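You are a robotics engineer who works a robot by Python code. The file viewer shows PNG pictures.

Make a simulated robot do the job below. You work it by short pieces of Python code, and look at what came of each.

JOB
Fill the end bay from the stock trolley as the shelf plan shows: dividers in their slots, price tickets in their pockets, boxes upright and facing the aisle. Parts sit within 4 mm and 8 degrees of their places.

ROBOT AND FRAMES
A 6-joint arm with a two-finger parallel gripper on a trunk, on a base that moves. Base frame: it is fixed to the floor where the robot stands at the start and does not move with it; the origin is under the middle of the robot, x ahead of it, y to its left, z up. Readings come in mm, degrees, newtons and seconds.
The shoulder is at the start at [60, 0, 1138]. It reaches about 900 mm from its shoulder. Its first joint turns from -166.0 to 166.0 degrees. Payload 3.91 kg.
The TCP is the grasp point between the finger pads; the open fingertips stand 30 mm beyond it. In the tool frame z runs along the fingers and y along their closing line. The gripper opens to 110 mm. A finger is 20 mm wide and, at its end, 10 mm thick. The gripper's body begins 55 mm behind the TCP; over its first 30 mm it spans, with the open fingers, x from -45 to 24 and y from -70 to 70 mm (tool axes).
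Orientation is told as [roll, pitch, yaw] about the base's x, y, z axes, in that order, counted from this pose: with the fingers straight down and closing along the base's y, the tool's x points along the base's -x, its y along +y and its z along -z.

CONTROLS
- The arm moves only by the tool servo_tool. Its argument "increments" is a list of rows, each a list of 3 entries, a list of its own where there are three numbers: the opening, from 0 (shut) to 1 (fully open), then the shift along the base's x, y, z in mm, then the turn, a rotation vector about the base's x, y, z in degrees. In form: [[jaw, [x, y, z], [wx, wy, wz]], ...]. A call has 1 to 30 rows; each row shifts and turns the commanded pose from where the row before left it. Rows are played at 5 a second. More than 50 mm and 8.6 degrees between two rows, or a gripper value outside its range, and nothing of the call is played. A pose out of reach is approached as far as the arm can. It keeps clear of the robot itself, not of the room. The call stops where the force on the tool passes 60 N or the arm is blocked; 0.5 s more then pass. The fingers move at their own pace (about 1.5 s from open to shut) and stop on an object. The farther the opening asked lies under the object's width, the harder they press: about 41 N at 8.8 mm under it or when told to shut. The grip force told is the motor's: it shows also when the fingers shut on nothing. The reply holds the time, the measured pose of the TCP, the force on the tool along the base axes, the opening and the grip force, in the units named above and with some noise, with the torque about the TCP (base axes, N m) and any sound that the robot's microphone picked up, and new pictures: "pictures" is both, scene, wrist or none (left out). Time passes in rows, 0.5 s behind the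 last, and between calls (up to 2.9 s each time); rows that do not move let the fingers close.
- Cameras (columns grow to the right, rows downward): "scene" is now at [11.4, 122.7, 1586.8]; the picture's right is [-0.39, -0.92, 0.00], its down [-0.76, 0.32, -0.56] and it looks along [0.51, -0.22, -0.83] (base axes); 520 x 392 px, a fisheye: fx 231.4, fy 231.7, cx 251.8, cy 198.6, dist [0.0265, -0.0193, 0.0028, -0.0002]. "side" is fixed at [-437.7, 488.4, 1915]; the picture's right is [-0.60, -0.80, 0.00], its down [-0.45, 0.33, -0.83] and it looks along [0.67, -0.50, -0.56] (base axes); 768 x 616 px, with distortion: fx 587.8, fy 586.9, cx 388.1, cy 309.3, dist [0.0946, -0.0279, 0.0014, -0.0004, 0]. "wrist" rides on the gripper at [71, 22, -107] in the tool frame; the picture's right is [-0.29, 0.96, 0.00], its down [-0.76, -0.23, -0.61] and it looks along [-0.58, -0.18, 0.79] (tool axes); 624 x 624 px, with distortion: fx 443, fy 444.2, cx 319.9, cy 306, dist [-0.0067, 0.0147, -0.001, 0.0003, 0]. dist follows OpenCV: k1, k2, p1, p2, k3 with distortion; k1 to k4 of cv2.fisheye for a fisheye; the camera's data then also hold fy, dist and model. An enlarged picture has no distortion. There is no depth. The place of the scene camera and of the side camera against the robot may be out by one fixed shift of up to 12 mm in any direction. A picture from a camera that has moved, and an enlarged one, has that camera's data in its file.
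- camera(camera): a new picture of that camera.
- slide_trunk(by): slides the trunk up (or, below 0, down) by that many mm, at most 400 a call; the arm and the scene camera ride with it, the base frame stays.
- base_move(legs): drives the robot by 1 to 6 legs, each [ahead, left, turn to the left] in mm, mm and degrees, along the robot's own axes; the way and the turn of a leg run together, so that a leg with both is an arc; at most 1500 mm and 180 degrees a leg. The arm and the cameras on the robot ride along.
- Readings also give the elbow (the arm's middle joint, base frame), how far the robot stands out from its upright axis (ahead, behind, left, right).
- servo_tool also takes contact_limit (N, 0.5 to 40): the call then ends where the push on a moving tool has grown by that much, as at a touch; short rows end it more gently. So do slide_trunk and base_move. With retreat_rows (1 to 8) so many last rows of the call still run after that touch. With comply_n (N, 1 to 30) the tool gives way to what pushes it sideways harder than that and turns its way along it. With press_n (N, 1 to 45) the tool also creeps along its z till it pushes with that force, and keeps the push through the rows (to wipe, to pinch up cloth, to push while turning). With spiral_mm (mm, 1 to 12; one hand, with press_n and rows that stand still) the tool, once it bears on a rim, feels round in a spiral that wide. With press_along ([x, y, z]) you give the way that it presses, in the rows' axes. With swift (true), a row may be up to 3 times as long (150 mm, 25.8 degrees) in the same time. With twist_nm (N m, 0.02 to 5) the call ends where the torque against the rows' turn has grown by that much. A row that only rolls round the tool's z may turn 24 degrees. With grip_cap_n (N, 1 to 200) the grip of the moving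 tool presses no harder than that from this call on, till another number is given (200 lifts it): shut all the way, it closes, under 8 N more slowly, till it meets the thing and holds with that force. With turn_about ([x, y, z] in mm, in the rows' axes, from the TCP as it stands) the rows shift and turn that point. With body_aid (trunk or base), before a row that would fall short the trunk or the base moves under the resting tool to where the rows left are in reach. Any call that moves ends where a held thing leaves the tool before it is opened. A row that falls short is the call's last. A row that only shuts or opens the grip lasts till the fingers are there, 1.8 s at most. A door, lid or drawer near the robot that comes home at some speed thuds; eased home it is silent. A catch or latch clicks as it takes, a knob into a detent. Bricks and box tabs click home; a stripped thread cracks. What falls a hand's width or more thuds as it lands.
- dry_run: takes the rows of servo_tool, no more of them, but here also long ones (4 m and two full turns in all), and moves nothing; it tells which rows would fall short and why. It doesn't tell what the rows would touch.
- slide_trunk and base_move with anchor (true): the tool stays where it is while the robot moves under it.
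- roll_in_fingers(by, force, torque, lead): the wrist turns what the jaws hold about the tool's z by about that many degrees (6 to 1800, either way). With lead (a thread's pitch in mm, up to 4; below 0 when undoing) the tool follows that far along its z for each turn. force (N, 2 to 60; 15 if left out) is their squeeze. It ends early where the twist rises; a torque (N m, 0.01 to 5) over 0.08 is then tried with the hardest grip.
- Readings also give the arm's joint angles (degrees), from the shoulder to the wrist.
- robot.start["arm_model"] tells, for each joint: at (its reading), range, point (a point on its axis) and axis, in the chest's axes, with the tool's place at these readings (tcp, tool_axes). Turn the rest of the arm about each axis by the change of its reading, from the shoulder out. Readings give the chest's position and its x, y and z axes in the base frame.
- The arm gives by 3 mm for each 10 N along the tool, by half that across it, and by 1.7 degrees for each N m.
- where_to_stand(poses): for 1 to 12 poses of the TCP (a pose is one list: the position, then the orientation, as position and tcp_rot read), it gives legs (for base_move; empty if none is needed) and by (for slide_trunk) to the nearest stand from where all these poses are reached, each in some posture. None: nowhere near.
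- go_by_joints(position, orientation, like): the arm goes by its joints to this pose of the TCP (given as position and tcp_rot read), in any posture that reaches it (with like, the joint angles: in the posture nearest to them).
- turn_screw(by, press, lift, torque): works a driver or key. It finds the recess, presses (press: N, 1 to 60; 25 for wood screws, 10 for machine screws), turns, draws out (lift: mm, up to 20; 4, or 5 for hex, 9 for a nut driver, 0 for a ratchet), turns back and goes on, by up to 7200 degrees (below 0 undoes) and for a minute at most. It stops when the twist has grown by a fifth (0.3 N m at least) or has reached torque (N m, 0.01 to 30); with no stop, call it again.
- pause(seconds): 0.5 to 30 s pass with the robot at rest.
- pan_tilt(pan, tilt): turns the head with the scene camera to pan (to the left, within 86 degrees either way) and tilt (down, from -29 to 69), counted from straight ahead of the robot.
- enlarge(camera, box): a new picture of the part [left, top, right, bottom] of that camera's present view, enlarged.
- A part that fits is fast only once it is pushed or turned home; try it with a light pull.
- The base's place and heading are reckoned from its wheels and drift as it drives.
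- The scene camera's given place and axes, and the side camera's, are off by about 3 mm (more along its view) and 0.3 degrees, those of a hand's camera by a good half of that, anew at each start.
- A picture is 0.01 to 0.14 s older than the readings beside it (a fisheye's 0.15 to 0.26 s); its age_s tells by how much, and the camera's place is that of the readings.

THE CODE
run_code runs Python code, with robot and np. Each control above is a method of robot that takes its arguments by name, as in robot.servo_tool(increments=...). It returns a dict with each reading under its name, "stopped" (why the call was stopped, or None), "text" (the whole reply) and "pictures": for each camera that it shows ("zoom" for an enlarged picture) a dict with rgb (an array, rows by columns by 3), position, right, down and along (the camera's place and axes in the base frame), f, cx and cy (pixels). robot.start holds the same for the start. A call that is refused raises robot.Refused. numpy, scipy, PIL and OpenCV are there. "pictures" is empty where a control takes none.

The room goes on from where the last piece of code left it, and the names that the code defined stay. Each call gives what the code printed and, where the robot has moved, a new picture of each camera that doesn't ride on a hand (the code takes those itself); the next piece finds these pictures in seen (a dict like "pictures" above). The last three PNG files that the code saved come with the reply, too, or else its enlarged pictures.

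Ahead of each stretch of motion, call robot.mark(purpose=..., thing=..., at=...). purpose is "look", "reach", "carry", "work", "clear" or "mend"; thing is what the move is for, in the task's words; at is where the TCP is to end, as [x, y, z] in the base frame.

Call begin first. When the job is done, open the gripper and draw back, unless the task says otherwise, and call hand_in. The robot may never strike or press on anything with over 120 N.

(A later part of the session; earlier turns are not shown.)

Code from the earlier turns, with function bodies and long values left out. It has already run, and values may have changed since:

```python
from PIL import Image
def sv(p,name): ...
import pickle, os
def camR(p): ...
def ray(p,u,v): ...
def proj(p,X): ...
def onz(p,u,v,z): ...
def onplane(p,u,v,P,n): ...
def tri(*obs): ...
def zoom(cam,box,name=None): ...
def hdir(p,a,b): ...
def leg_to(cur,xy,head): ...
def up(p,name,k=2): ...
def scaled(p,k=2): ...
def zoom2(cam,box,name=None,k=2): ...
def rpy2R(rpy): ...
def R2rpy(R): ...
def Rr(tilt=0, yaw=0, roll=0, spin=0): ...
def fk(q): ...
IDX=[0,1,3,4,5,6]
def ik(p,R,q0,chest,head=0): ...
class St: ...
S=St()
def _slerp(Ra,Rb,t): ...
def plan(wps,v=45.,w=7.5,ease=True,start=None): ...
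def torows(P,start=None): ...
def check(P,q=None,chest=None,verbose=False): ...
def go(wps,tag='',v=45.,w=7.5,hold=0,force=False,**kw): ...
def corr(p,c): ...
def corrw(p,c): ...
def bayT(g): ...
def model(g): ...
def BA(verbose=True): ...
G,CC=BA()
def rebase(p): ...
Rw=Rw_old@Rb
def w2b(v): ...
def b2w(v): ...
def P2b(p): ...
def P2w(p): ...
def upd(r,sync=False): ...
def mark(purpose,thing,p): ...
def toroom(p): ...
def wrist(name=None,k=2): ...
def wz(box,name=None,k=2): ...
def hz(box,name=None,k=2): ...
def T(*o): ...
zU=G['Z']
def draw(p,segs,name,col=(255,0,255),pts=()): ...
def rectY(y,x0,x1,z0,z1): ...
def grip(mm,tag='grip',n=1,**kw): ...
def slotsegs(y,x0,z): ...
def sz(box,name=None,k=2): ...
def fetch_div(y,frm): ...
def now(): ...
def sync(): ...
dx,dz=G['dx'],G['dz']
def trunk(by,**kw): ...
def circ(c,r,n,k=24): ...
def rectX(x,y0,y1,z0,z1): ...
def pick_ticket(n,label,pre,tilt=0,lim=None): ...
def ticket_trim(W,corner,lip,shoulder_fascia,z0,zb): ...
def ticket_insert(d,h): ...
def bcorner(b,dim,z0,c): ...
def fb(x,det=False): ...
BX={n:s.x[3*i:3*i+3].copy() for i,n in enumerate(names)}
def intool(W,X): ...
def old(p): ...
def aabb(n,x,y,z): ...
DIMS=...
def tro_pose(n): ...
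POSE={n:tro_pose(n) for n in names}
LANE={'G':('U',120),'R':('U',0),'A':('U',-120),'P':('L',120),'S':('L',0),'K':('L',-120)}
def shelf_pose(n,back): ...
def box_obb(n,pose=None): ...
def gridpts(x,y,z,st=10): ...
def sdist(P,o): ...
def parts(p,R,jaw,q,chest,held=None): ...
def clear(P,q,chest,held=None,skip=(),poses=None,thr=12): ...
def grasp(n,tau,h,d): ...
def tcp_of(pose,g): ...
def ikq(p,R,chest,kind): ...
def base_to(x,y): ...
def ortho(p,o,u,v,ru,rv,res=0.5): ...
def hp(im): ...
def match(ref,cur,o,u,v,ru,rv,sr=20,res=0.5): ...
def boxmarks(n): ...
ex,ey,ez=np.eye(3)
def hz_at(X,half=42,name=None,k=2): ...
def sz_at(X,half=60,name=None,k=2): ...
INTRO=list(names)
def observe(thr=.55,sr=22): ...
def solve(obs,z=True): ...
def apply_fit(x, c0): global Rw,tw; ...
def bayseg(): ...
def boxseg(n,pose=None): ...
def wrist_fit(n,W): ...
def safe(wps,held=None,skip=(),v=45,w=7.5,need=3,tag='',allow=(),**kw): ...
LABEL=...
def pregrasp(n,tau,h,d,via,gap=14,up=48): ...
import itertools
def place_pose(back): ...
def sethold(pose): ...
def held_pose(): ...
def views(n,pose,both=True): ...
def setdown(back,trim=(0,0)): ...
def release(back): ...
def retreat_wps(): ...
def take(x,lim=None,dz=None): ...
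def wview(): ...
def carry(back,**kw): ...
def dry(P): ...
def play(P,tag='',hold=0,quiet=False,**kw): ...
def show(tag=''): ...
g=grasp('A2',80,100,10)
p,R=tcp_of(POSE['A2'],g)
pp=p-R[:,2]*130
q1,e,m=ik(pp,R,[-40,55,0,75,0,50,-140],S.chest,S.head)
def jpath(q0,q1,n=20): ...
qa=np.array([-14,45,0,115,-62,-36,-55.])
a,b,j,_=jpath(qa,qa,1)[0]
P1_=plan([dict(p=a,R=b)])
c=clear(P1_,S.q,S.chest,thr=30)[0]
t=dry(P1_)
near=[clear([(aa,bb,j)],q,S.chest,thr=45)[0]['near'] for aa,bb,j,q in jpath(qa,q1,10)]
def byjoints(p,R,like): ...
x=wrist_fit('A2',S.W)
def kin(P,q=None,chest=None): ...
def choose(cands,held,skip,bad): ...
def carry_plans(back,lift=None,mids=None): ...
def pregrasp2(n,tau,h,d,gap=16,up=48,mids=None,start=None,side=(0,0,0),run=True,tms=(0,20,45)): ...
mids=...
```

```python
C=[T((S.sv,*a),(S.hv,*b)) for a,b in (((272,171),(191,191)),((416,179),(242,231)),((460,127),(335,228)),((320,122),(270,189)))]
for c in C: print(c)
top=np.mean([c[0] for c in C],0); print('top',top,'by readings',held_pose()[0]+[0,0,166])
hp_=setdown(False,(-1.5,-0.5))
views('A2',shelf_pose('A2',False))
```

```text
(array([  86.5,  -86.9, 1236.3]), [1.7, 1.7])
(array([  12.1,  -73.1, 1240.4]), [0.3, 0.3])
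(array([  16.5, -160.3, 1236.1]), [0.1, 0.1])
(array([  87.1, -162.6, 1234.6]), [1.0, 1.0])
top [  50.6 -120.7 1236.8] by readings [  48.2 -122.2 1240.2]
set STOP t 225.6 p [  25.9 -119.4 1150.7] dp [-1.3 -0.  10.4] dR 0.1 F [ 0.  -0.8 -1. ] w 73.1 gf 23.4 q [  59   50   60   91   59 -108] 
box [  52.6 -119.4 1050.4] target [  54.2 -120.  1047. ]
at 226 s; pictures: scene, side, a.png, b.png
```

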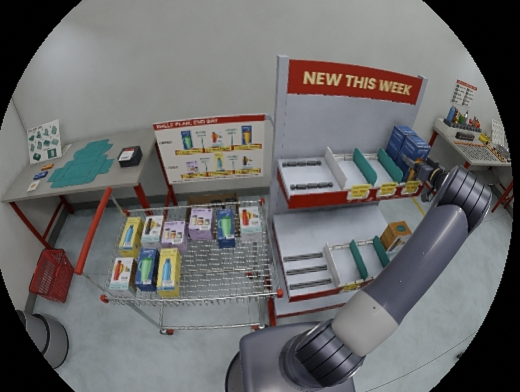

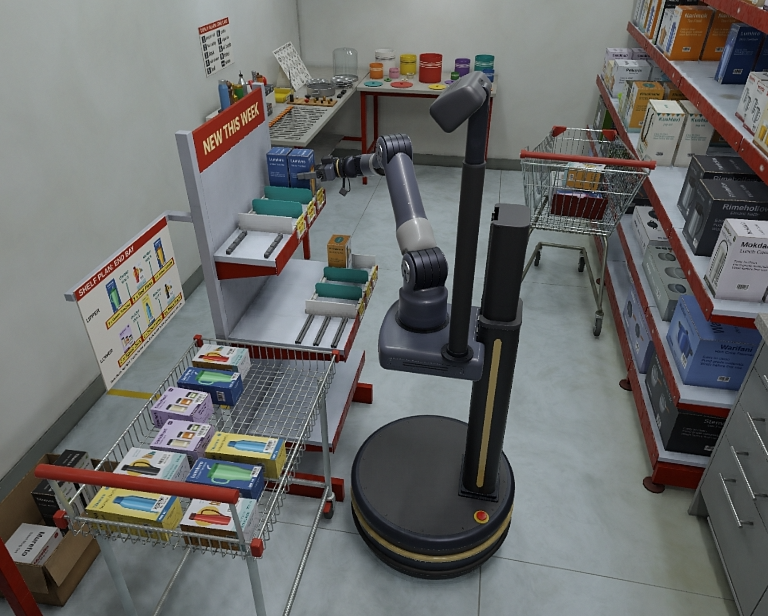

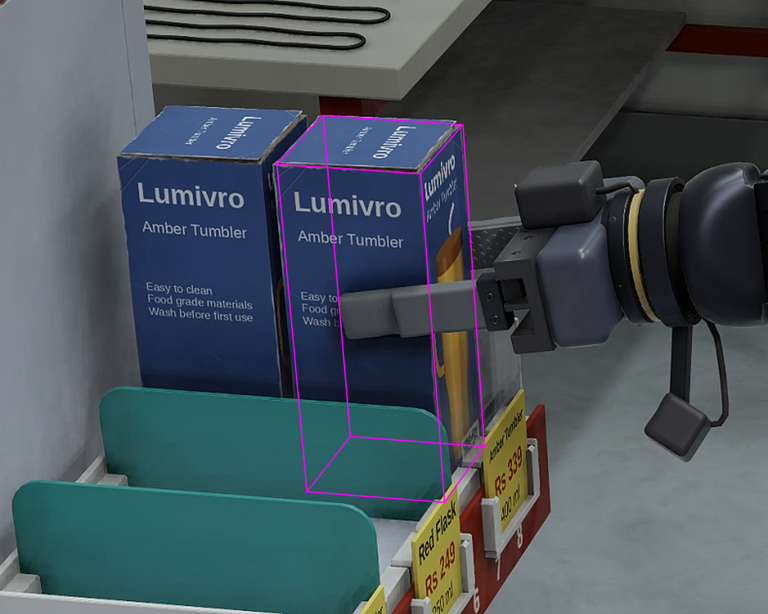

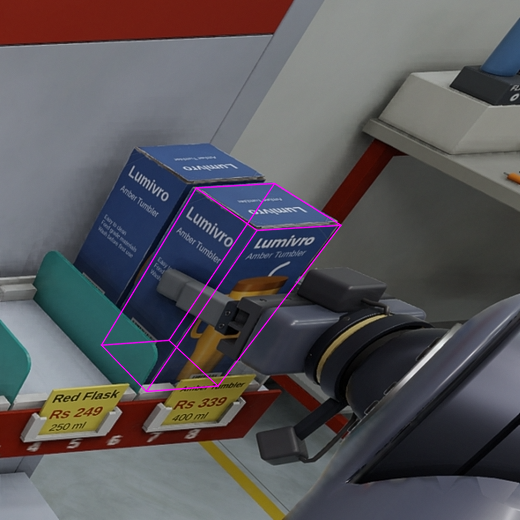

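```python
HB=hz_at([299,600,1030],52); SB=sz([70,210,190,395],None,2)
BM=[]
for y in (470,560,650,730):
    for z in (960,1040,1120):
        o=np.array([299.,y,z]); m=match(HB,SB,o,ey,ez,38,32,10)
        if m and m[1]>.5:
            X,e=tri((HB,*proj(HB,o)[0]),(SB,*proj(SB,m[0])[0])); BM.append((o,X)); 
print([ (X.round(0).tolist()) for o,X in BM])
HR=hz_at([-100,290,745],40)
RM=[np.array([x,y,748.]) for x in (-161,-101,-41) for y in (340,205)]
def observe(thr=.55,sr=22):
    obs=[]; ys=np.array([520,740,960]); pics=[hz_at([50,y,750],46) for y in ys]
    for n in INTRO:
        cur=pics[int(np.argmin(np.abs(ys-BX[n][1])))]
        for (nn,ref,o,u,v,ru,rv) in boxmarks(n):
            m=match(ref,cur,o,u,v,ru,rv,sr)
            if m and m[1]>thr: obs.append((nn,o+[0,0,-1.3],cur,proj(cur,m[0])[0],m[1]))
    cur=hz_at([299,600,1030],54)
    for o,X in BM:
        m=match(HB,cur,o,ey,ez,38,32,sr)
        if m and m[1]>thr: obs.append(('board',X,cur,proj(cur,m[0])[0],m[1]))
    cur=hz_at([-100,290,745],40)
    for o in RM:
        m=match(HR,cur,o,ey,ex,22,22,sr)
        if m and m[1]>.7 and np.linalg.norm(m[0]-o)<25 and False: obs.append(('rack',o,cur,proj(cur,m[0])[0],m[1]))
    return obs
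def localize():
    ob=observe(); x,c0=solve(ob); apply_fit(x,c0); print(sorted(set(o[0] for o in ob)))
ob=observe(); solve(ob)
def travel(pend,Rend,jaw,start=None):
    start=retreat_wps() if start is None else start; upper=S.cp[2]>1050
    c=[start+[dict(p=[xm,ym,zm],R=Rr(tm),b=110),dict(p=pend,R=Rend,jaw=jaw)] for xm,ym,zm,tm in itertools.product((-110,-180),np.array([.25,.45,.65])*(pend[1]-S.cp[1])+S.cp[1],(1060,1160) if upper else (950,1020),(0,20,45))]
    wps=choose(c,None,[],lambda k,d,i,N:(3<i and d<14) or d<2); play(plan(wps),'travel')
release(False)
mark('reach',LABEL['S'],[-25,815,742])
travel([-10,637,900],Rr(-12),86)
base_to(-510,555); localize()
```

```text
[[300.0, 470.0, 960.0], [300.0, 470.0, 1040.0], [300.0, 470.0, 1120.0], [300.0, 560.0, 960.0], [300.0, 560.0, 1040.0], [300.0, 560.0, 1120.0], [300.0, 650.0, 960.0], [300.0, 650.0, 1040.0], [300.0, 650.0, 1120.0], [300.0, 730.0, 960.0], [300.0, 730.0, 1040.0], [300.0, 730.0, 1120.0]]
fit [0.57, -0.19, 0.02, -0.57] n 30 rms 0.28 []
open t 226.2 p [  25.5 -119.  1150.9] dp [-0.4  0.4  0.2] dR 0.1 F [-0.8  0.4  0.9] w 85.3 gf 0.0 q [  59   50   60   91   59 -108] 
chosen [[-16.0, -119.0, 1161.0], [-69.0, -109.0, 1176.0], [-110.0, 70.0, 1160.0], [-10, 637, 900]] {'n': 26, 'err': np.float64(0.0), 'marg': [97, 62, 52, 74, 47, 62], 'j6': 56, 'step': 10, 'near': {('fing', 'A2'): (6.3, 1)}}
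travel t 231.9 p [ -8.6 639.7 900.7] dp [1.4 2.7 0.7] dR 0.2 F [ 0.2 -0.4  0.4] w 85.3 gf 0.1 q [-30  56  66   6  68  26] 
leg [ -0.7 177.1   0. ]
base t 233.4 p [ -8.7 811.9 902.5] dp [0. 0. 0.] dR 0.0 F [0.4 0.2 0.1] w 85.3 gf 0.0 q [-30  56  66   6  68  26] 
fit [-2.01, -0.41, -0.32, 0.15] n 18 rms 0.29 []
chest [-509.5  547.  1080.7] head -0.72
['G1', 'K2', 'P2', 'R1', 'S1', 'S2', 'board']
at 233 s; pictures: scene, side, 296_zoom.png, 298_zoom.png, 300_zoom.png
```

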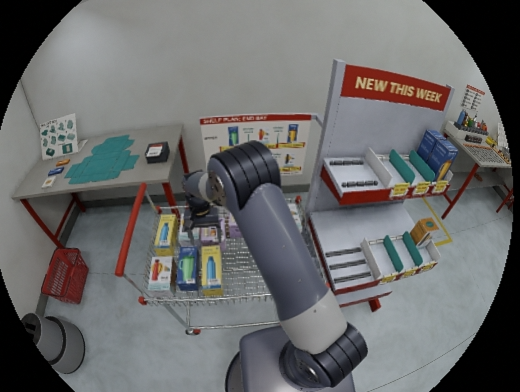

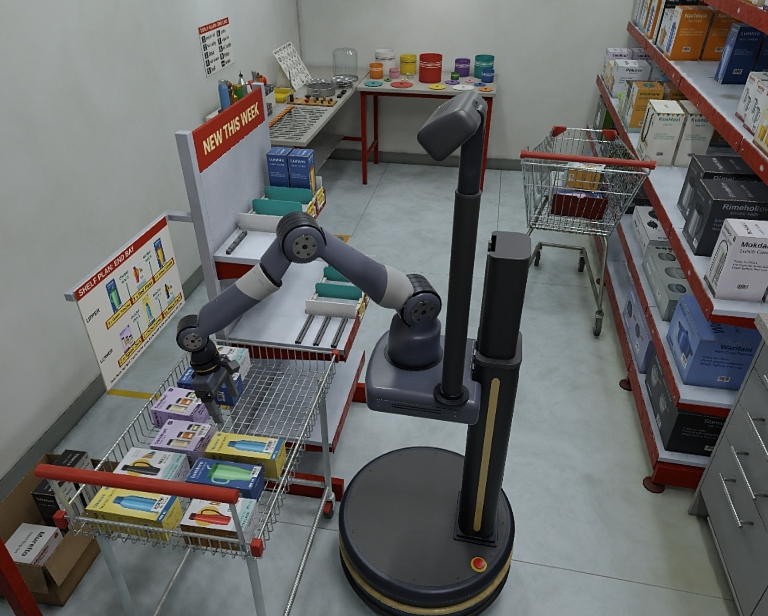

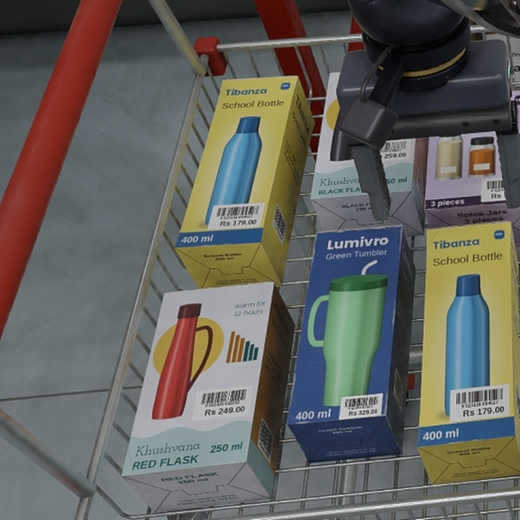

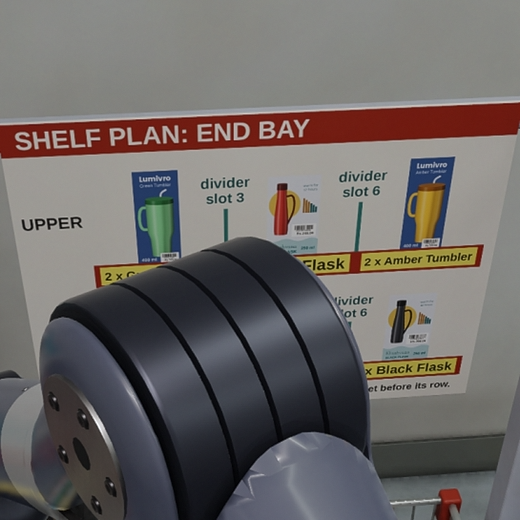

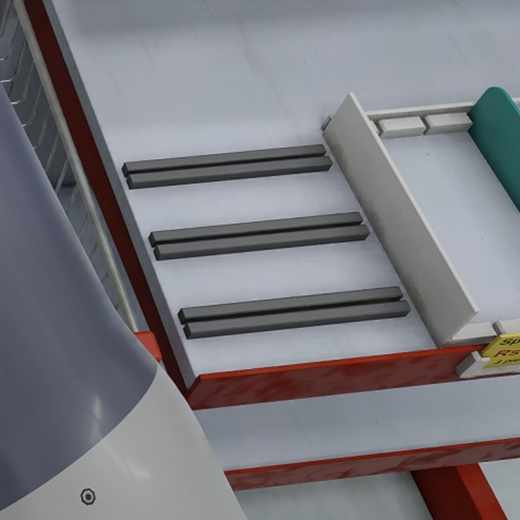

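```python
_hz0=hz_at
def feasible(n,back,tau,h,d,chest):
    g=grasp(n,tau,h,d); p,R=tcp_of(POSE[n],g); q,m=ikq(p,R,chest,'pick'); p2,R2=tcp_of(shelf_pose(n,back),g); up=LANE[n[0]][0]=='U'; best=None
    lift=[dict(p=p+[0,0,30],v=18,b=5),dict(p=p+[-10,0,115],b=45)]
    for xe in ((-175,) if back else (-70,)):
      end=[dict(p=p2+[xe,8,92],R=R2,b=50),dict(p=p2+[-2,0,58],v=35,b=18),dict(p=p2,v=15)]
      for xm,ym,zm,tm in itertools.product((-150,) if up else (-90,-150),np.array([.25,.45])*(p[1]-p2[1])+p2[1],(1100,1200) if up else (950,1020),(10,30,55)):
        k=kin(plan(lift+[dict(p=[xm,ym,zm],R=Rr(tm),b=110)]+end,start=(p,R,0)),q,chest)
        if k and (best is None or k<best): best=k
    q2,m2=ikq(p2+[0,0,58],R2,chest,'pl')
    return round(m),q[IDX].round().astype(int).tolist(),round(m2),q2[IDX].round().astype(int).tolist(),best and np.round(best).tolist()
for zc in (1080,980):
    for n,back,tau,h in (('S1',1,75,115),('G1',1,72,108),('G2',0,100,92),('R1',1,76,112),('R2',0,100,92)):
        print(zc,n,feasible(n,back,tau,h,3,np.array([S.chest[0],S.chest[1],zc])))
```

```text
1080 S1 (45, [-29, 73, 64, 8, 57, 23], 42, [75, 73, 59, 89, 69, -130], [49.0, 13.0])
1080 G1 (32, [-36, 83, 40, 11, 72, 31], 41, [50, 43, 57, 75, 49, -88], [47.0, 10.0])
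1080 G2 (32, [-3, 77, 54, -1, 40, 3], 43, [58, 44, 77, 117, 69, -129], [42.0, 12.0])
1080 R1 (12, [-45, 92, 20, 10, 79, 41], 14, [57, 63, 22, 71, 60, -76], [54.0, 12.0])
1080 R2 (37, [8, 80, 45, 2, 45, -9], 40, [64, 59, 48, 109, 69, -113], [40.0, 10.0])
980 S1 (50, [-29, 61, 68, 8, 65, 24], 46, [75, 62, 63, 86, 69, -122], [47.0, 12.0])
980 G1 (37, [-36, 72, 45, 11, 78, 32], 35, [50, 41, 43, 63, 55, -70], [45.0, 9.0])
980 G2 (39, [-3, 65, 58, -1, 47, 3], 52, [58, 37, 71, 111, 63, -115], [40.0, 9.0])
980 R1 (19, [-45, 80, 27, 10, 83, 42], -99, [57, 71, -10, 60, 69, -52], None)
980 R2 (41, [8, 69, 49, 2, 52, -9], 32, [64, 54, 40, 103, 65, -100], [38.0, 9.0])
at 233 s; pictures: none, as the robot has not moved
```

```python
def observe(thr=.55,sr=22):
    obs=[]; ys=np.array([520,740,960]); pics=[hz_at([50,y,750],46) for y in ys]
    for n in INTRO:
        cur=pics[int(np.argmin(np.abs(ys-BX[n][1])))]
        for (nn,ref,o,u,v,ru,rv) in boxmarks(n):
            m=match(ref,cur,o,u,v,ru,rv,sr)
            if m and m[1]>thr: obs.append((nn,o+[0,0,-1.3],cur,proj(cur,m[0])[0],m[1]))
    cur=hz_at([299,600,1030],54)
    for o,X in BM:
        m=match(HB,cur,o,ey,ez,38,32,sr)
        if m and m[1]>thr: obs.append(('board',X,cur,proj(cur,m[0])[0],m[1]))
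    return obs
def views(n,pose):
    if LANE[n[0]][0]=='L': pose=(pose[0]+[1.8,0,1],pose[1])
    c=pose[0]+[0,0,DIMS[n[0]][1]*.5]
    a=sz_at(c,52,None,1); b=hz_at(c,40,None,1); S.sv,S.hv=a,b
    draw(a,boxseg(n,pose),'a.png'); draw(b,boxseg(n,pose),'b.png')
    A=Image.open('a.png').crop((150,47,670,567)); B=Image.open('b.png'); im=Image.new('RGB',(1040,520)); im.paste(A,(0,0)); im.paste(B,(520,0)); os.remove('a.png'); os.remove('b.png'); im.save('v.png')
def setdown(back,trim=(-1.5,-0.5)):
    p2,R2=place_pose(back); e=S.p-S.cp; t=p2+np.r_[trim,0]-np.r_[e[:2]*0.5,0]
    r=go([dict(p=t+[0,0,17],v=5,b=3),dict(p=t+[0,0,-7],v=4)],'set',contact_limit=5)
    hp_=held_pose(); print('box',hp_[0],'target',shelf_pose(S.n,back)[0])
    views(S.n,shelf_pose(S.n,back))
    assert r['stopped'] and hp_[0][2]-shelf_pose(S.n,back)[0][2]<9
x=pregrasp2('S1',75,115,2,gap=16,start=[],mids=[[]])
assert x is not None and np.abs(x[:2]).max()<4
x[1]-=1.5
take(x,lim=6)
carry(True); setdown(True,(-0.5,0))
```

```text
chosen [[-0.0, 815.0, 847.0], [-13.0, 815.0, 799.0]] {'n': 5, 'err': np.float64(0.0), 'marg': [134, 50, 60, 156, 47, 147], 'j6': 62, 'step': 5, 'near': {('fing', 'S1'): (16.8, 4), ('fing', 'G1'): (15.4, 4)}}
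pre t 235.6 p [-13.2 812.6 795.7] dp [ 0.1 -2.6 -3. ] dR 0.4 F [ 0.7 -0.4  0.1] w 87.3 gf 0.1 q [-29  68  64   8  61  23] 
wrist fit [0.59, 3.7, -4.34, -0.05] 12 rms 0.18
down t 238.5 p [-25.6 816.2 746.9] dp [ 0.1 -2.7 -0.1] dR 0.3 F [-0.1 -0.2 -1.3] w 87.3 gf 0.0 q [-30  74  64   9  56  23] 
grip t 239.6 p [-26.3 816.6 746.3] dp [-0.7 -2.3 -0.7] dR 0.3 F [ 0.4 -0.1 -1.1] w 70.0 gf 23.5 q [-30  74  63   9  57  23] 
in hand [101.7   0.   61.6]
chosen [[-26.0, 819.0, 777.0], [-36.0, 819.0, 862.0], [-150.0, 205.0, 1020.0], [-233.0, 8.0, 943.0], [-105.0, 0.0, 909.0], [-105.0, 0.0, 875.0]] {'n': 29, 'err': np.float64(0.0), 'marg': [79, 40, 37, 75, 40, 39], 'j6': 30, 'step': 14, 'near': {('box', 'tfloor'): (5.5, 0), ('box', 'P2'): (18.3, 0), ('box', 'G1'): (17.2, 1), ('box', 'LteethB'): (9.3, 28)}}
carry t 246.5 p [-105.5   -1.6  873.4] dp [-0.2 -1.6 -1.8] dR 0.4 F [ 0.1 -0.5 -1.2] w 70.0 gf 23.9 q [  74   78   57   89   69 -132] 
set STOP t 248.4 p [-106.    -1.2  856.7] dp [-2.3 -2.  12.5] dR 0.2 F [ 0.5 -0.5  0.1] w 70.0 gf 23.1 q [  74   80   56   90   69 -134] 
box [-73.1  -1.  742.5] target [-70.2   0.  737. ]
at 248 s; pictures: scene, side, v.png
```

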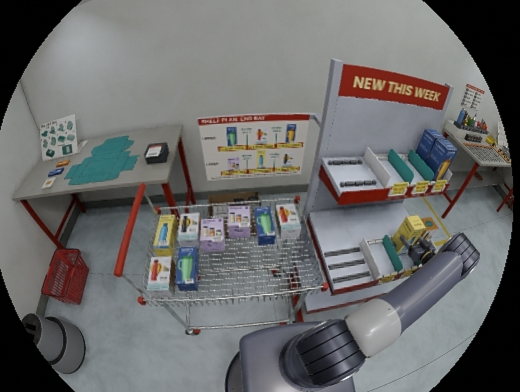

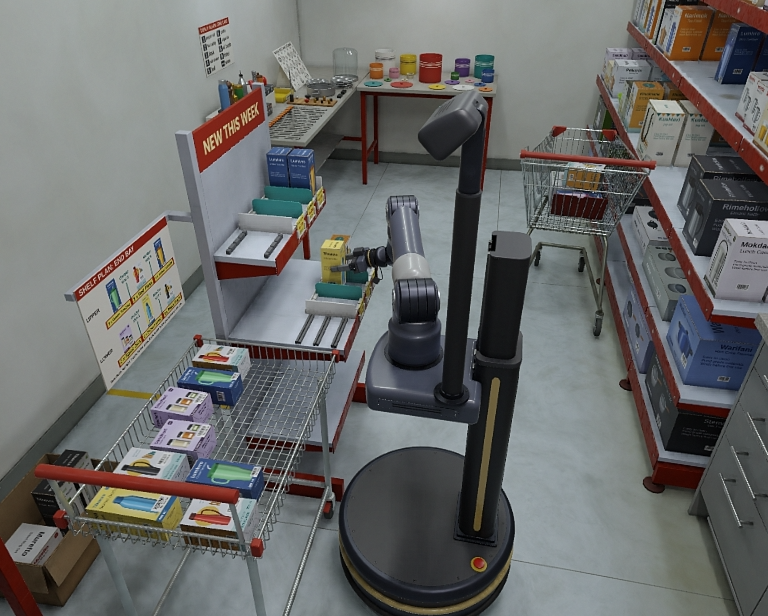

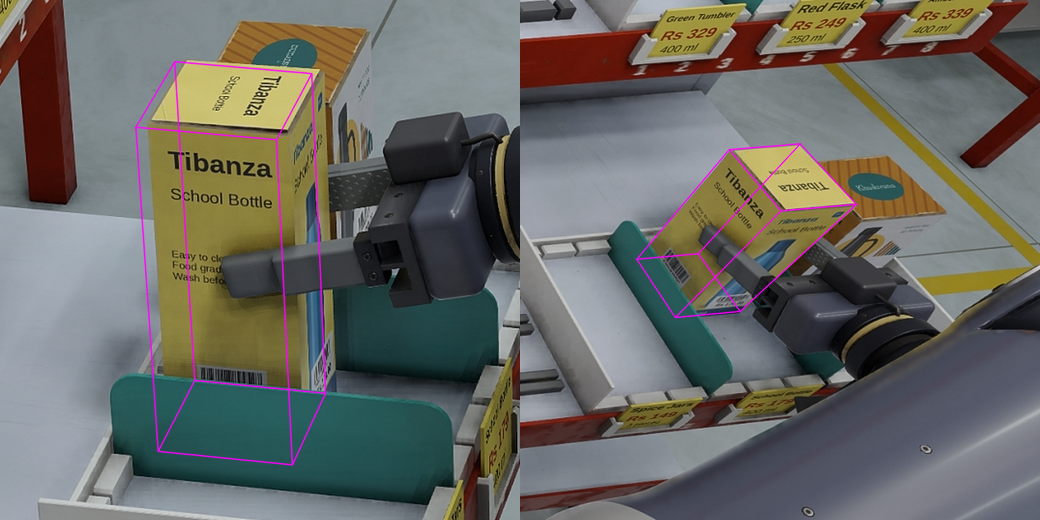

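```python
ob=observe(); x_,c0=solve(ob)
h1=hz_at([-100,100,900],62); draw(h1,bayseg()+boxseg('A2')+boxseg('K1',(POSE['K1'][0]+[1.8,0,1],np.eye(3))),'a.png')
s1=sz_at([-70,0,860],40,'b.png',1)
```

```text
fit [1.67, 1.33, 0.25, -0.71] n 28 rms 0.3 []
at 248 s; pictures: a.png, b.png
```

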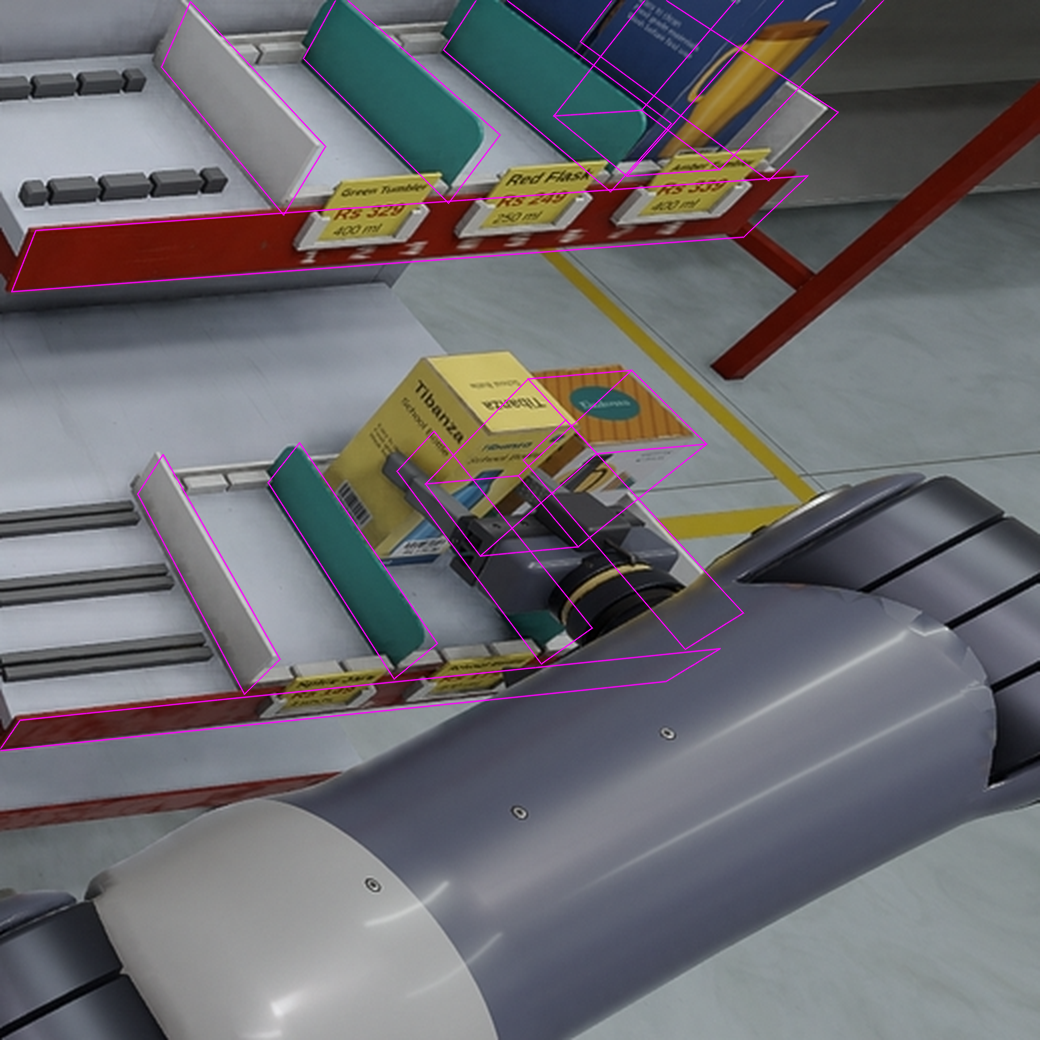

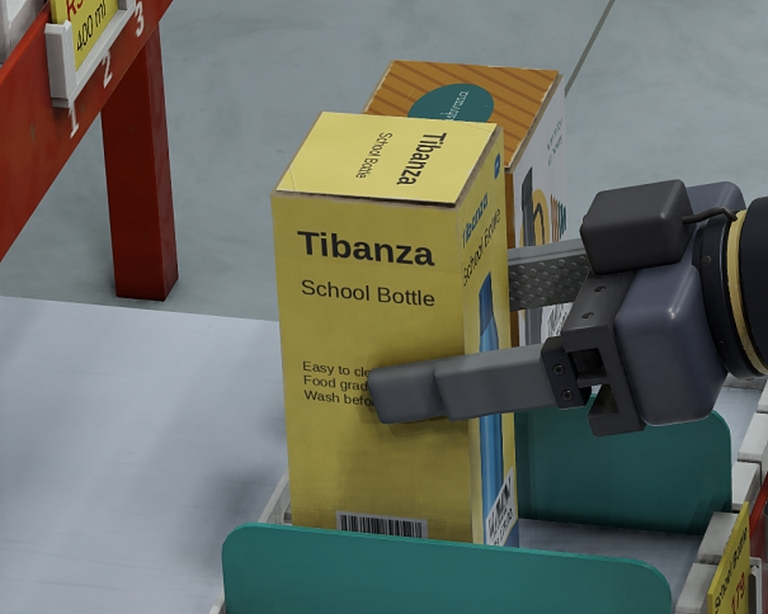

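```python
m=model(G); off=np.array([0,-G['yc'],zU])
man=[('U fascia TL',(31,229)),('U fascia BL',(8,289)),('L fascia TL',(15,717)),('U wallL front top',(320,143)),('L wallL back top',(158,453)),('L wallL front top',(274,657)),('U wallR front top',(829,108)),('U fascia TR',(795,174))]
ob2=[(k,m[k]+off,h1,np.array(uv,float),1) for k,uv in man]
print('bay only'); solve(ob2)
x_,c0=solve(ob+ob2*3)
for uv in [(273,194),(456,207),(501,125),(322,112)]: print(onz(s1,*uv,738.5+186)-[dx,0,0])
for uv in [(393,60),(561,70)]: print('K1',onz(s1,*uv,738.5+146.5)-[dx,0,0])
```

```text
bay only
fit [1.51, 1.4, 0.14, -0.21] n 8 rms 0.98 [('U fascia TR', [3.0, -0.8])]
fit [0.75, 1.5, 0.22, 0.1] n 52 rms 0.74 [('U fascia BL', [-1.6, 0.7]), ('U fascia TR', [2.3, -1.2]), ('U fascia BL', [-1.6, 0.7]), ('U fascia TR', [2.3, -1.2]), ('U fascia BL', [-1.6, 0.7]), ('U fascia TR', [2.3, -1.2])]
[160.5  30.5 924.5]
[ 91.2  28.  924.5]
[ 90.6 -39.6 924.5]
[160.2 -37.6 924.5]
K1 [ 166.9 -162.4  885. ]
K1 [  98.2 -166.1  885. ]
at 248 s; pictures: none, as the robot has not moved
```

```python
apply_fit(x_,c0)
UREF=h1=hz_at([-3,60,1040],40)
go([dict(p=S.cp+[2.8,1.8,0.5],v=4)],'slide',hold=1)
release(True)
s1=sz_at([-70,0,860],40,None,1); draw(s1,boxseg('S1',(POSE['S1'][0]+[1.8,0,1.5],np.eye(3))),'b.png')
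x=pregrasp2('G1',72,108,3,gap=18)
assert x is not None and np.abs(x[:2]).max()<5
x[1]-=1.5
take(x,lim=6)
carry(True); setdown(True,(-0.5,0))
```

```text
chest [-509.6  544.8 1079.5] head -0.94
slide t 249.1 p [-105.    -3.2  855.8] dp [ 1.2 -0.8 -1.4] dR 0.1 F [ 0.6  0.3 -1.2] w 70.0 gf 23.3 q [  74   80   56   90   69 -134] 
open t 249.7 p [-103.7   -1.8  856.2] dp [ 2.4  0.6 -1. ] dR 0.2 F [ 0.7  1.  -0.4] w 82.2 gf 0.1 q [  74   80   56   90   69 -134] 
chosen [[-148.0, -2.0, 867.0], [-241.0, 8.0, 902.0], [-180.0, 225.0, 1020.0], [24.0, 909.0, 846.0], [9.0, 909.0, 798.0]] {'n': 30, 'err': np.float64(0.0), 'marg': [78, 38, 35, 75, 34, 35], 'j6': 37, 'step': 15, 'near': {('fing', 'K1'): (19.9, 0), ('fing', 'S1'): (2.9, 0), ('fing', 'G1'): (16.5, 29), ('fing', 'R1'): (17.4, 29)}}
pre t 256.9 p [ 12.3 909.5 797.4] dp [ 3.6  0.6 -0.6] dR 0.3 F [-0.1  0.1  0. ] w 89.3 gf 0.1 q [-36  80  38  10  78  32] 
wrist fit [1.15, 1.73, -4.14, -0.07] 12 rms 0.17
down t 259.7 p [ -1.6 908.3 744.1] dp [ 4.4 -0.4 -2. ] dR 0.3 F [ 0.1 -0.6 -0.4] w 89.3 gf 0.1 q [-36  84  39  11  72  31] 
grip t 260.9 p [ -1.3 907.9 744.1] dp [ 4.7 -0.9 -2. ] dR 0.2 F [0.6 1.8 0.3] w 73.6 gf 20.6 q [-36  84  39  11  72  31] 
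in hand [98.   0.  63.2]
chosen [[-6.0, 909.0, 776.0], [-16.0, 909.0, 861.0], [-150.0, 317.0, 1200.0], [-29.0, 128.0, 1252.0], [99.0, 120.0, 1218.0], [99.0, 120.0, 1184.0]] {'n': 31, 'err': np.float64(0.0), 'marg': [104, 35, 38, 85, 40, 78], 'j6': 48, 'step': 10, 'near': {('box', 'tfloor'): (7.8, 0), ('box', 'Udiv180'): (16.0, 23), ('box', 'UteethB'): (9.3, 30)}}
carry t 268.7 p [  99.1  120.1 1182.4] dp [ 0.1  0.1 -1.4] dR 0.3 F [-0.7 -0.  -2.1] w 73.5 gf 21.1 q [ 49  45  60  79  48 -94] 
set STOP t 270.9 p [ 102.1  118.9 1161.7] dp [ 1.7 -1.1  8.9] dR 0.4 F [-0.4  0.1 -0.1] w 73.6 gf 21.0 q [ 49  46  61  82  47 -98] 
box [ 132.3  118.1 1049. ] target [ 130.8  120.  1047. ]
at 271 s; pictures: scene, side, v.png
```

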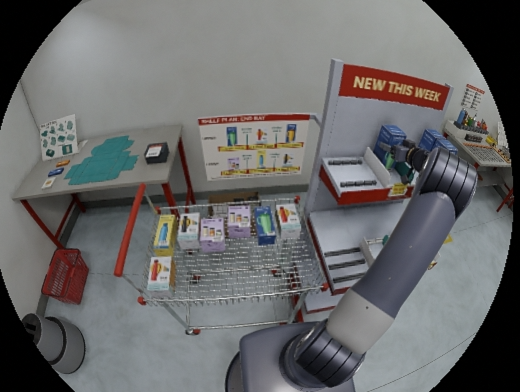

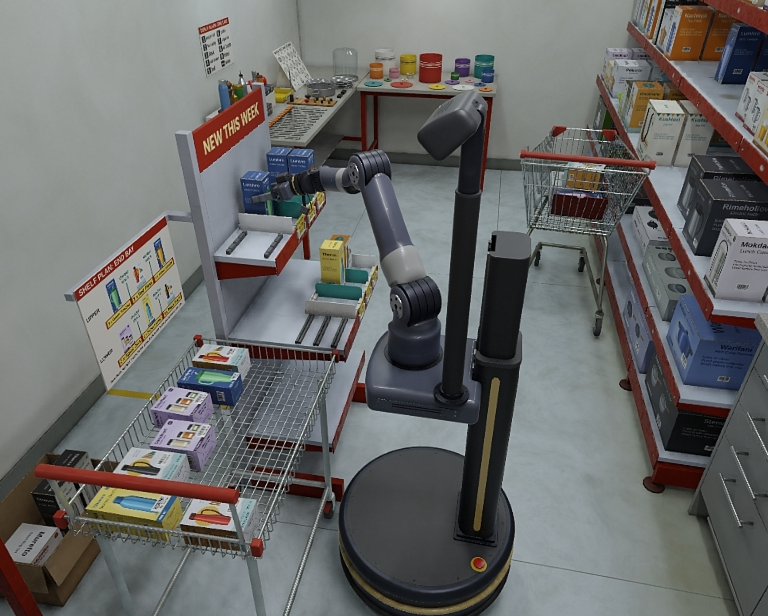

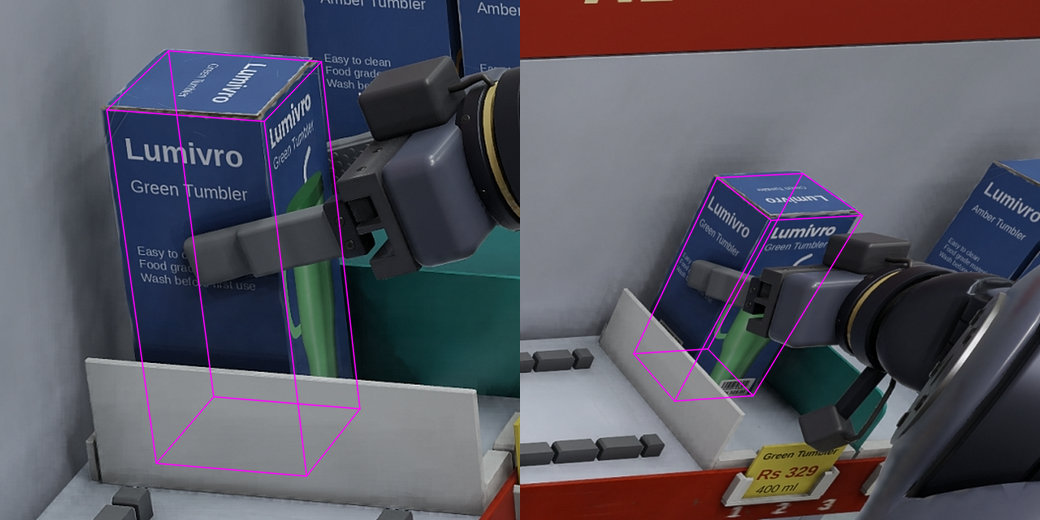

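```python
release(True)
x=pregrasp2('R1',77,110,0,gap=20,up=42,side=(-8,-38,0))
W=wz([330,60,624,354],None,1)
draw(W,boxseg('R1',(POSE['R1'][0]+[x[0],x[1],x[2]],POSE['R1'][1]))+[([-120,1076.5,750],[60,1080,750])],'a.png',pts=[S.p+S.R@[a,S.w/2+b,30] for a in (10,-10) for b in (0,10)])
```

```text
open t 271.4 p [ 102.7  118.8 1161.3] dp [ 0.6 -0.1 -0.4] dR 0.6 F [-0.3 -1.1 -0.5] w 85.4 gf 0.0 q [ 49  46  61  82  47 -97] 
chosen [[60.0, 119.0, 1172.0], [-33.0, 129.0, 1207.0], [-110.0, 523.0, 1060.0], [-18.0, 979.0, 842.0], [-24.0, 1002.0, 793.0]] {'n': 28, 'err': np.float64(0.0), 'marg': [105, 34, 26, 82, 38, 70], 'j6': 45, 'step': 14, 'near': {('fing', 'G1'): (5.8, 0), ('body', 'handle'): (12.5, 27), ('fing', 'rimL'): (11.5, 27), ('fing', 'R1'): (9.4, 27)}}
pre t 278.5 p [-26.1 999.8 792.8] dp [-2.  -1.8 -0.6] dR 0.4 F [0.6 0.6 0.7] w 109.5 gf 0.1 q [-45  83  30   9  76  40] 
wrist fit [1.91, 1.45, -3.21, 0.05] 11 rms 0.08
at 279 s; pictures: scene, side, a.png
```

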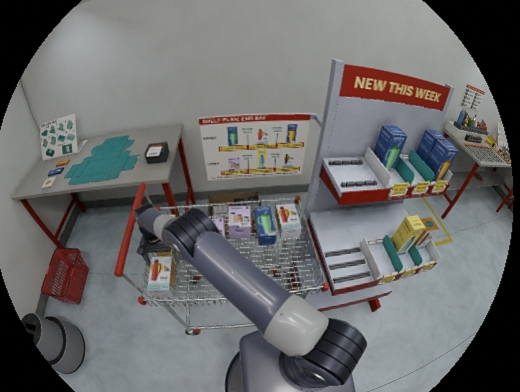

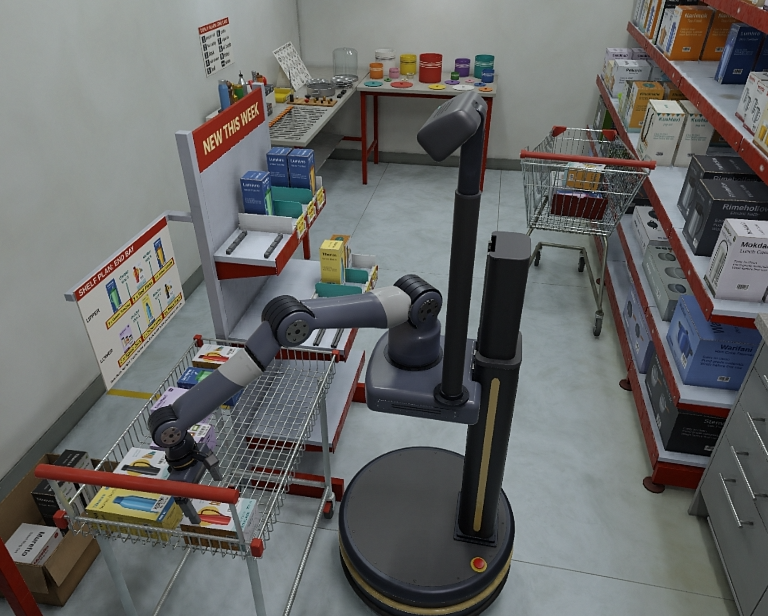

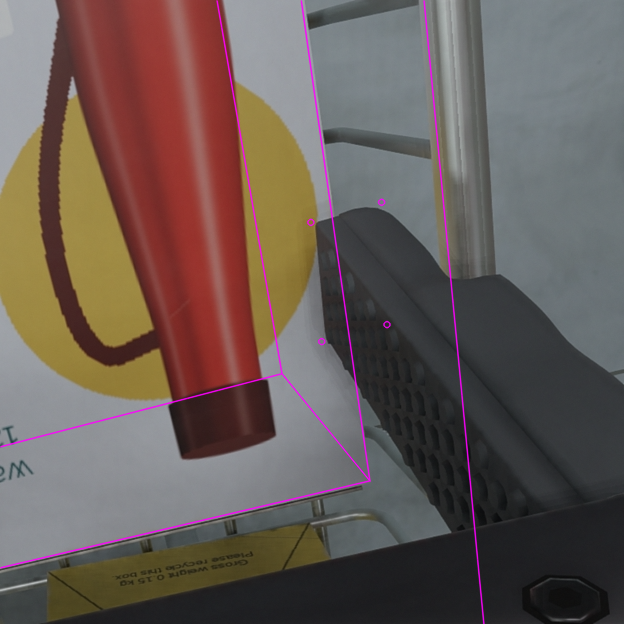

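```python
print([onz(W,*uv,747.5) for uv in ((421,0),(478,0),(445,270),(496,270))],[onz(W,*uv,749.5) for uv in ((303,0),(333,215))])
n='R1'; p0,R0_=POSE[n]; pose=(p0+[x[0],x[1],-2.8],R0_); p,R=tcp_of(pose,S.g); print(p)
e=(S.p-S.cp)*[.5,.5,0]; jaw=104; t=p+R[:,1]*(87.5/2+3.0-jaw/2)-e
go([dict(p=t-R[:,2]*38,R=R,jaw=jaw,v=10)],'align',hold=1)
W=wz([330,60,624,354],None,1); 
fy=(S.p+S.R@[0,S.w/2,30]); print('finger inner',fy,'box edge',(pose[0]+R0_@[0,43.7,110])[1])
draw(W,boxseg('R1',pose),'a.png',pts=[S.p+S.R@[a,S.w/2+b,30] for a in (10,-10) for b in (0,10)])
```

```text
[array([ -67.9, 1078. ,  747.5]), array([ -65.7, 1086. ,  747.5]), array([ -27. , 1078.5,  747.5]), array([ -24.8, 1086.4,  747.5])] [array([ -72.6, 1060.9,  749.5]), array([ -40.8, 1061.5,  749.5])]
[ -28.5 1018.   749.6]
align t 279.3 p [ -19.5 1014.1  785.1] dp [-0.7  0.3 -1.6] dR 0.5 F [-0.6  0.6  0.1] w 103.6 gf 0.0 q [-45  88  22   9  80  41] 
finger inner [ -27.4 1065.7  755.7] box edge 1061.7310436310365
at 279 s; pictures: scene, side, a.png
```

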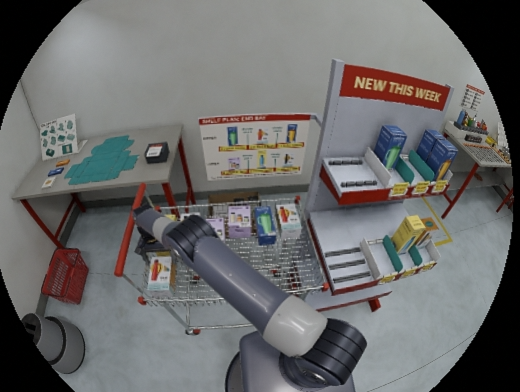

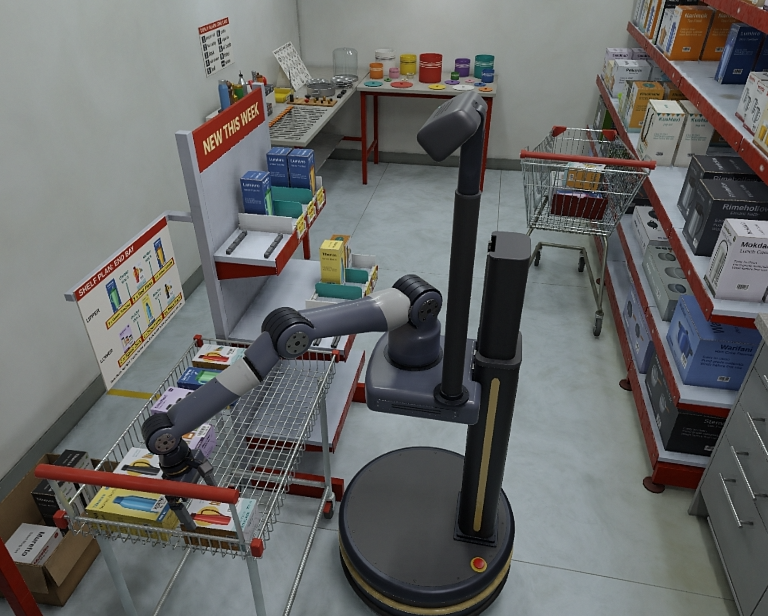

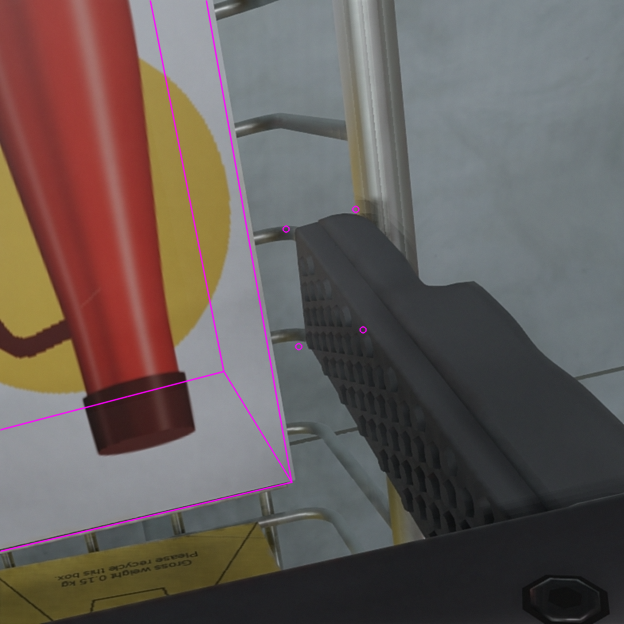

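```python
t2=t-R[:,2]*5+[0,-1.6,0]
r=go([dict(p=t2-R[:,2]*30,v=4,b=0),dict(p=t2,v=5)],'down',contact_limit=6)
assert not r['stopped']
go([dict(p=S.cp+[0,-4,0],jaw=94,v=2.5)],'centre')
grip(0,grip_cap_n=26); assert abs(S.w-87.5)<3
sethold(pose); INTRO.remove('R1')
carry(True,lift=[dict(p=S.cp+[0,-4,14],v=14,b=5),dict(p=S.cp+[-5,-45,60],v=30,b=20),dict(p=S.cp+[-20,-110,130],b=45)]); setdown(True,(-0.5,0.5))
```

```text
down STOP t 281.8 p [ -25.  1013.5  756.8] dp [1.2 1.5 2.3] dR 0.6 F [ 1.  -0.8  1.6] w 103.5 gf 0.1 q [-46  90  23  10  77  41] 
Traceback (most recent call last):
  File "code87", line 3, in <module>
    assert not r['stopped']
           ^^^^^^^^^^^^^^^^
AssertionError
at 282 s; pictures: scene, side
```

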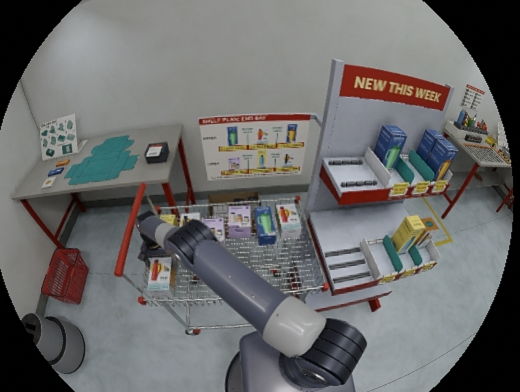

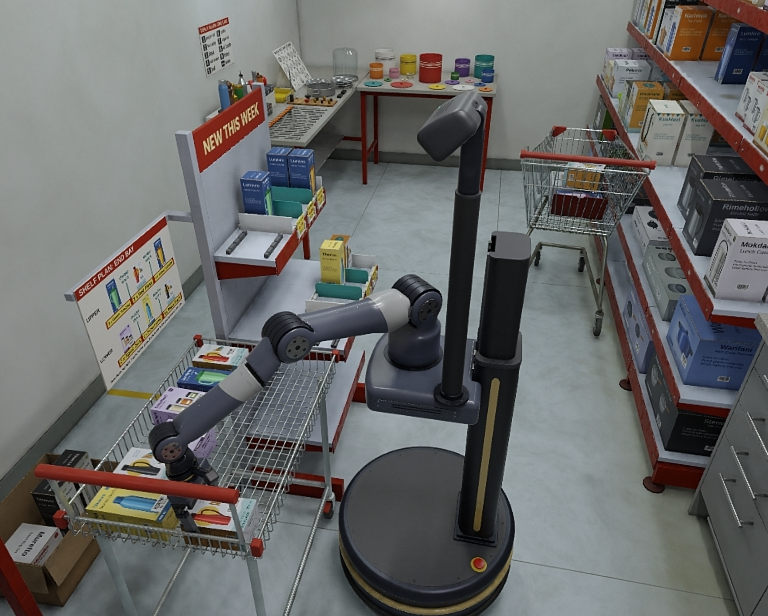

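```python
S.cp=S.p+[-0.6,-0.8,0]
grip(0,grip_cap_n=28); assert abs(S.w-87.5)<3
sethold(pose); INTRO.remove('R1')
carry(True,lift=[dict(p=S.cp+[0,-5,14],v=14,b=5),dict(p=S.cp+[-5,-45,60],v=30,b=20),dict(p=S.cp+[-20,-110,130],b=45)]); setdown(True,(-0.5,0.5))
```

```text
grip t 283.1 p [ -25.9 1011.7  756.6] dp [-0.2 -1.  -0.2] dR 0.5 F [ 1.2  0.5 -0.1] w 88.0 gf 24.1 q [-46  90  23   9  77  41] 
in hand [99.9  0.  66.8]
chosen [[-26.0, 1008.0, 771.0], [-31.0, 968.0, 817.0], [-46.0, 903.0, 887.0], [-150.0, 456.0, 1200.0], [-42.0, 8.0, 1251.0], [86.0, 0.0, 1217.0], [86.0, 0.0, 1183.0]] {'n': 34, 'err': np.float64(0.0), 'marg': [97, 30, 23, 87, 39, 83], 'j6': 59, 'step': 10, 'near': {('box', 'rimL'): (20.0, 0), ('box', 'tfloor'): (3.1, 0), ('box', 'Udiv60'): (12.5, 30), ('box', 'Udiv-60'): (13.5, 31), ('body', 'A2'): (14.4, 33), ('box', 'UteethB'): (9.3, 33)}}
carry t 292.1 p [  83.8   -0.1 1185.1] dp [-2.4 -0.1  1.7] dR 0.1 F [ 0.2 -0.5 -2.2] w 88.1 gf 24.3 q [ 57  61  32  77  58 -86] 
set STOP t 294.1 p [  87.9    0.6 1165. ] dp [-1.1  0.  12.6] dR 0.4 F [-0.5  0.5  0.6] w 88.1 gf 24.6 q [ 57  62  34  79  57 -90] 
box [ 131.1   -0.  1052.8] target [ 130.8    0.  1047. ]
at 294 s; pictures: scene, side, v.png
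```

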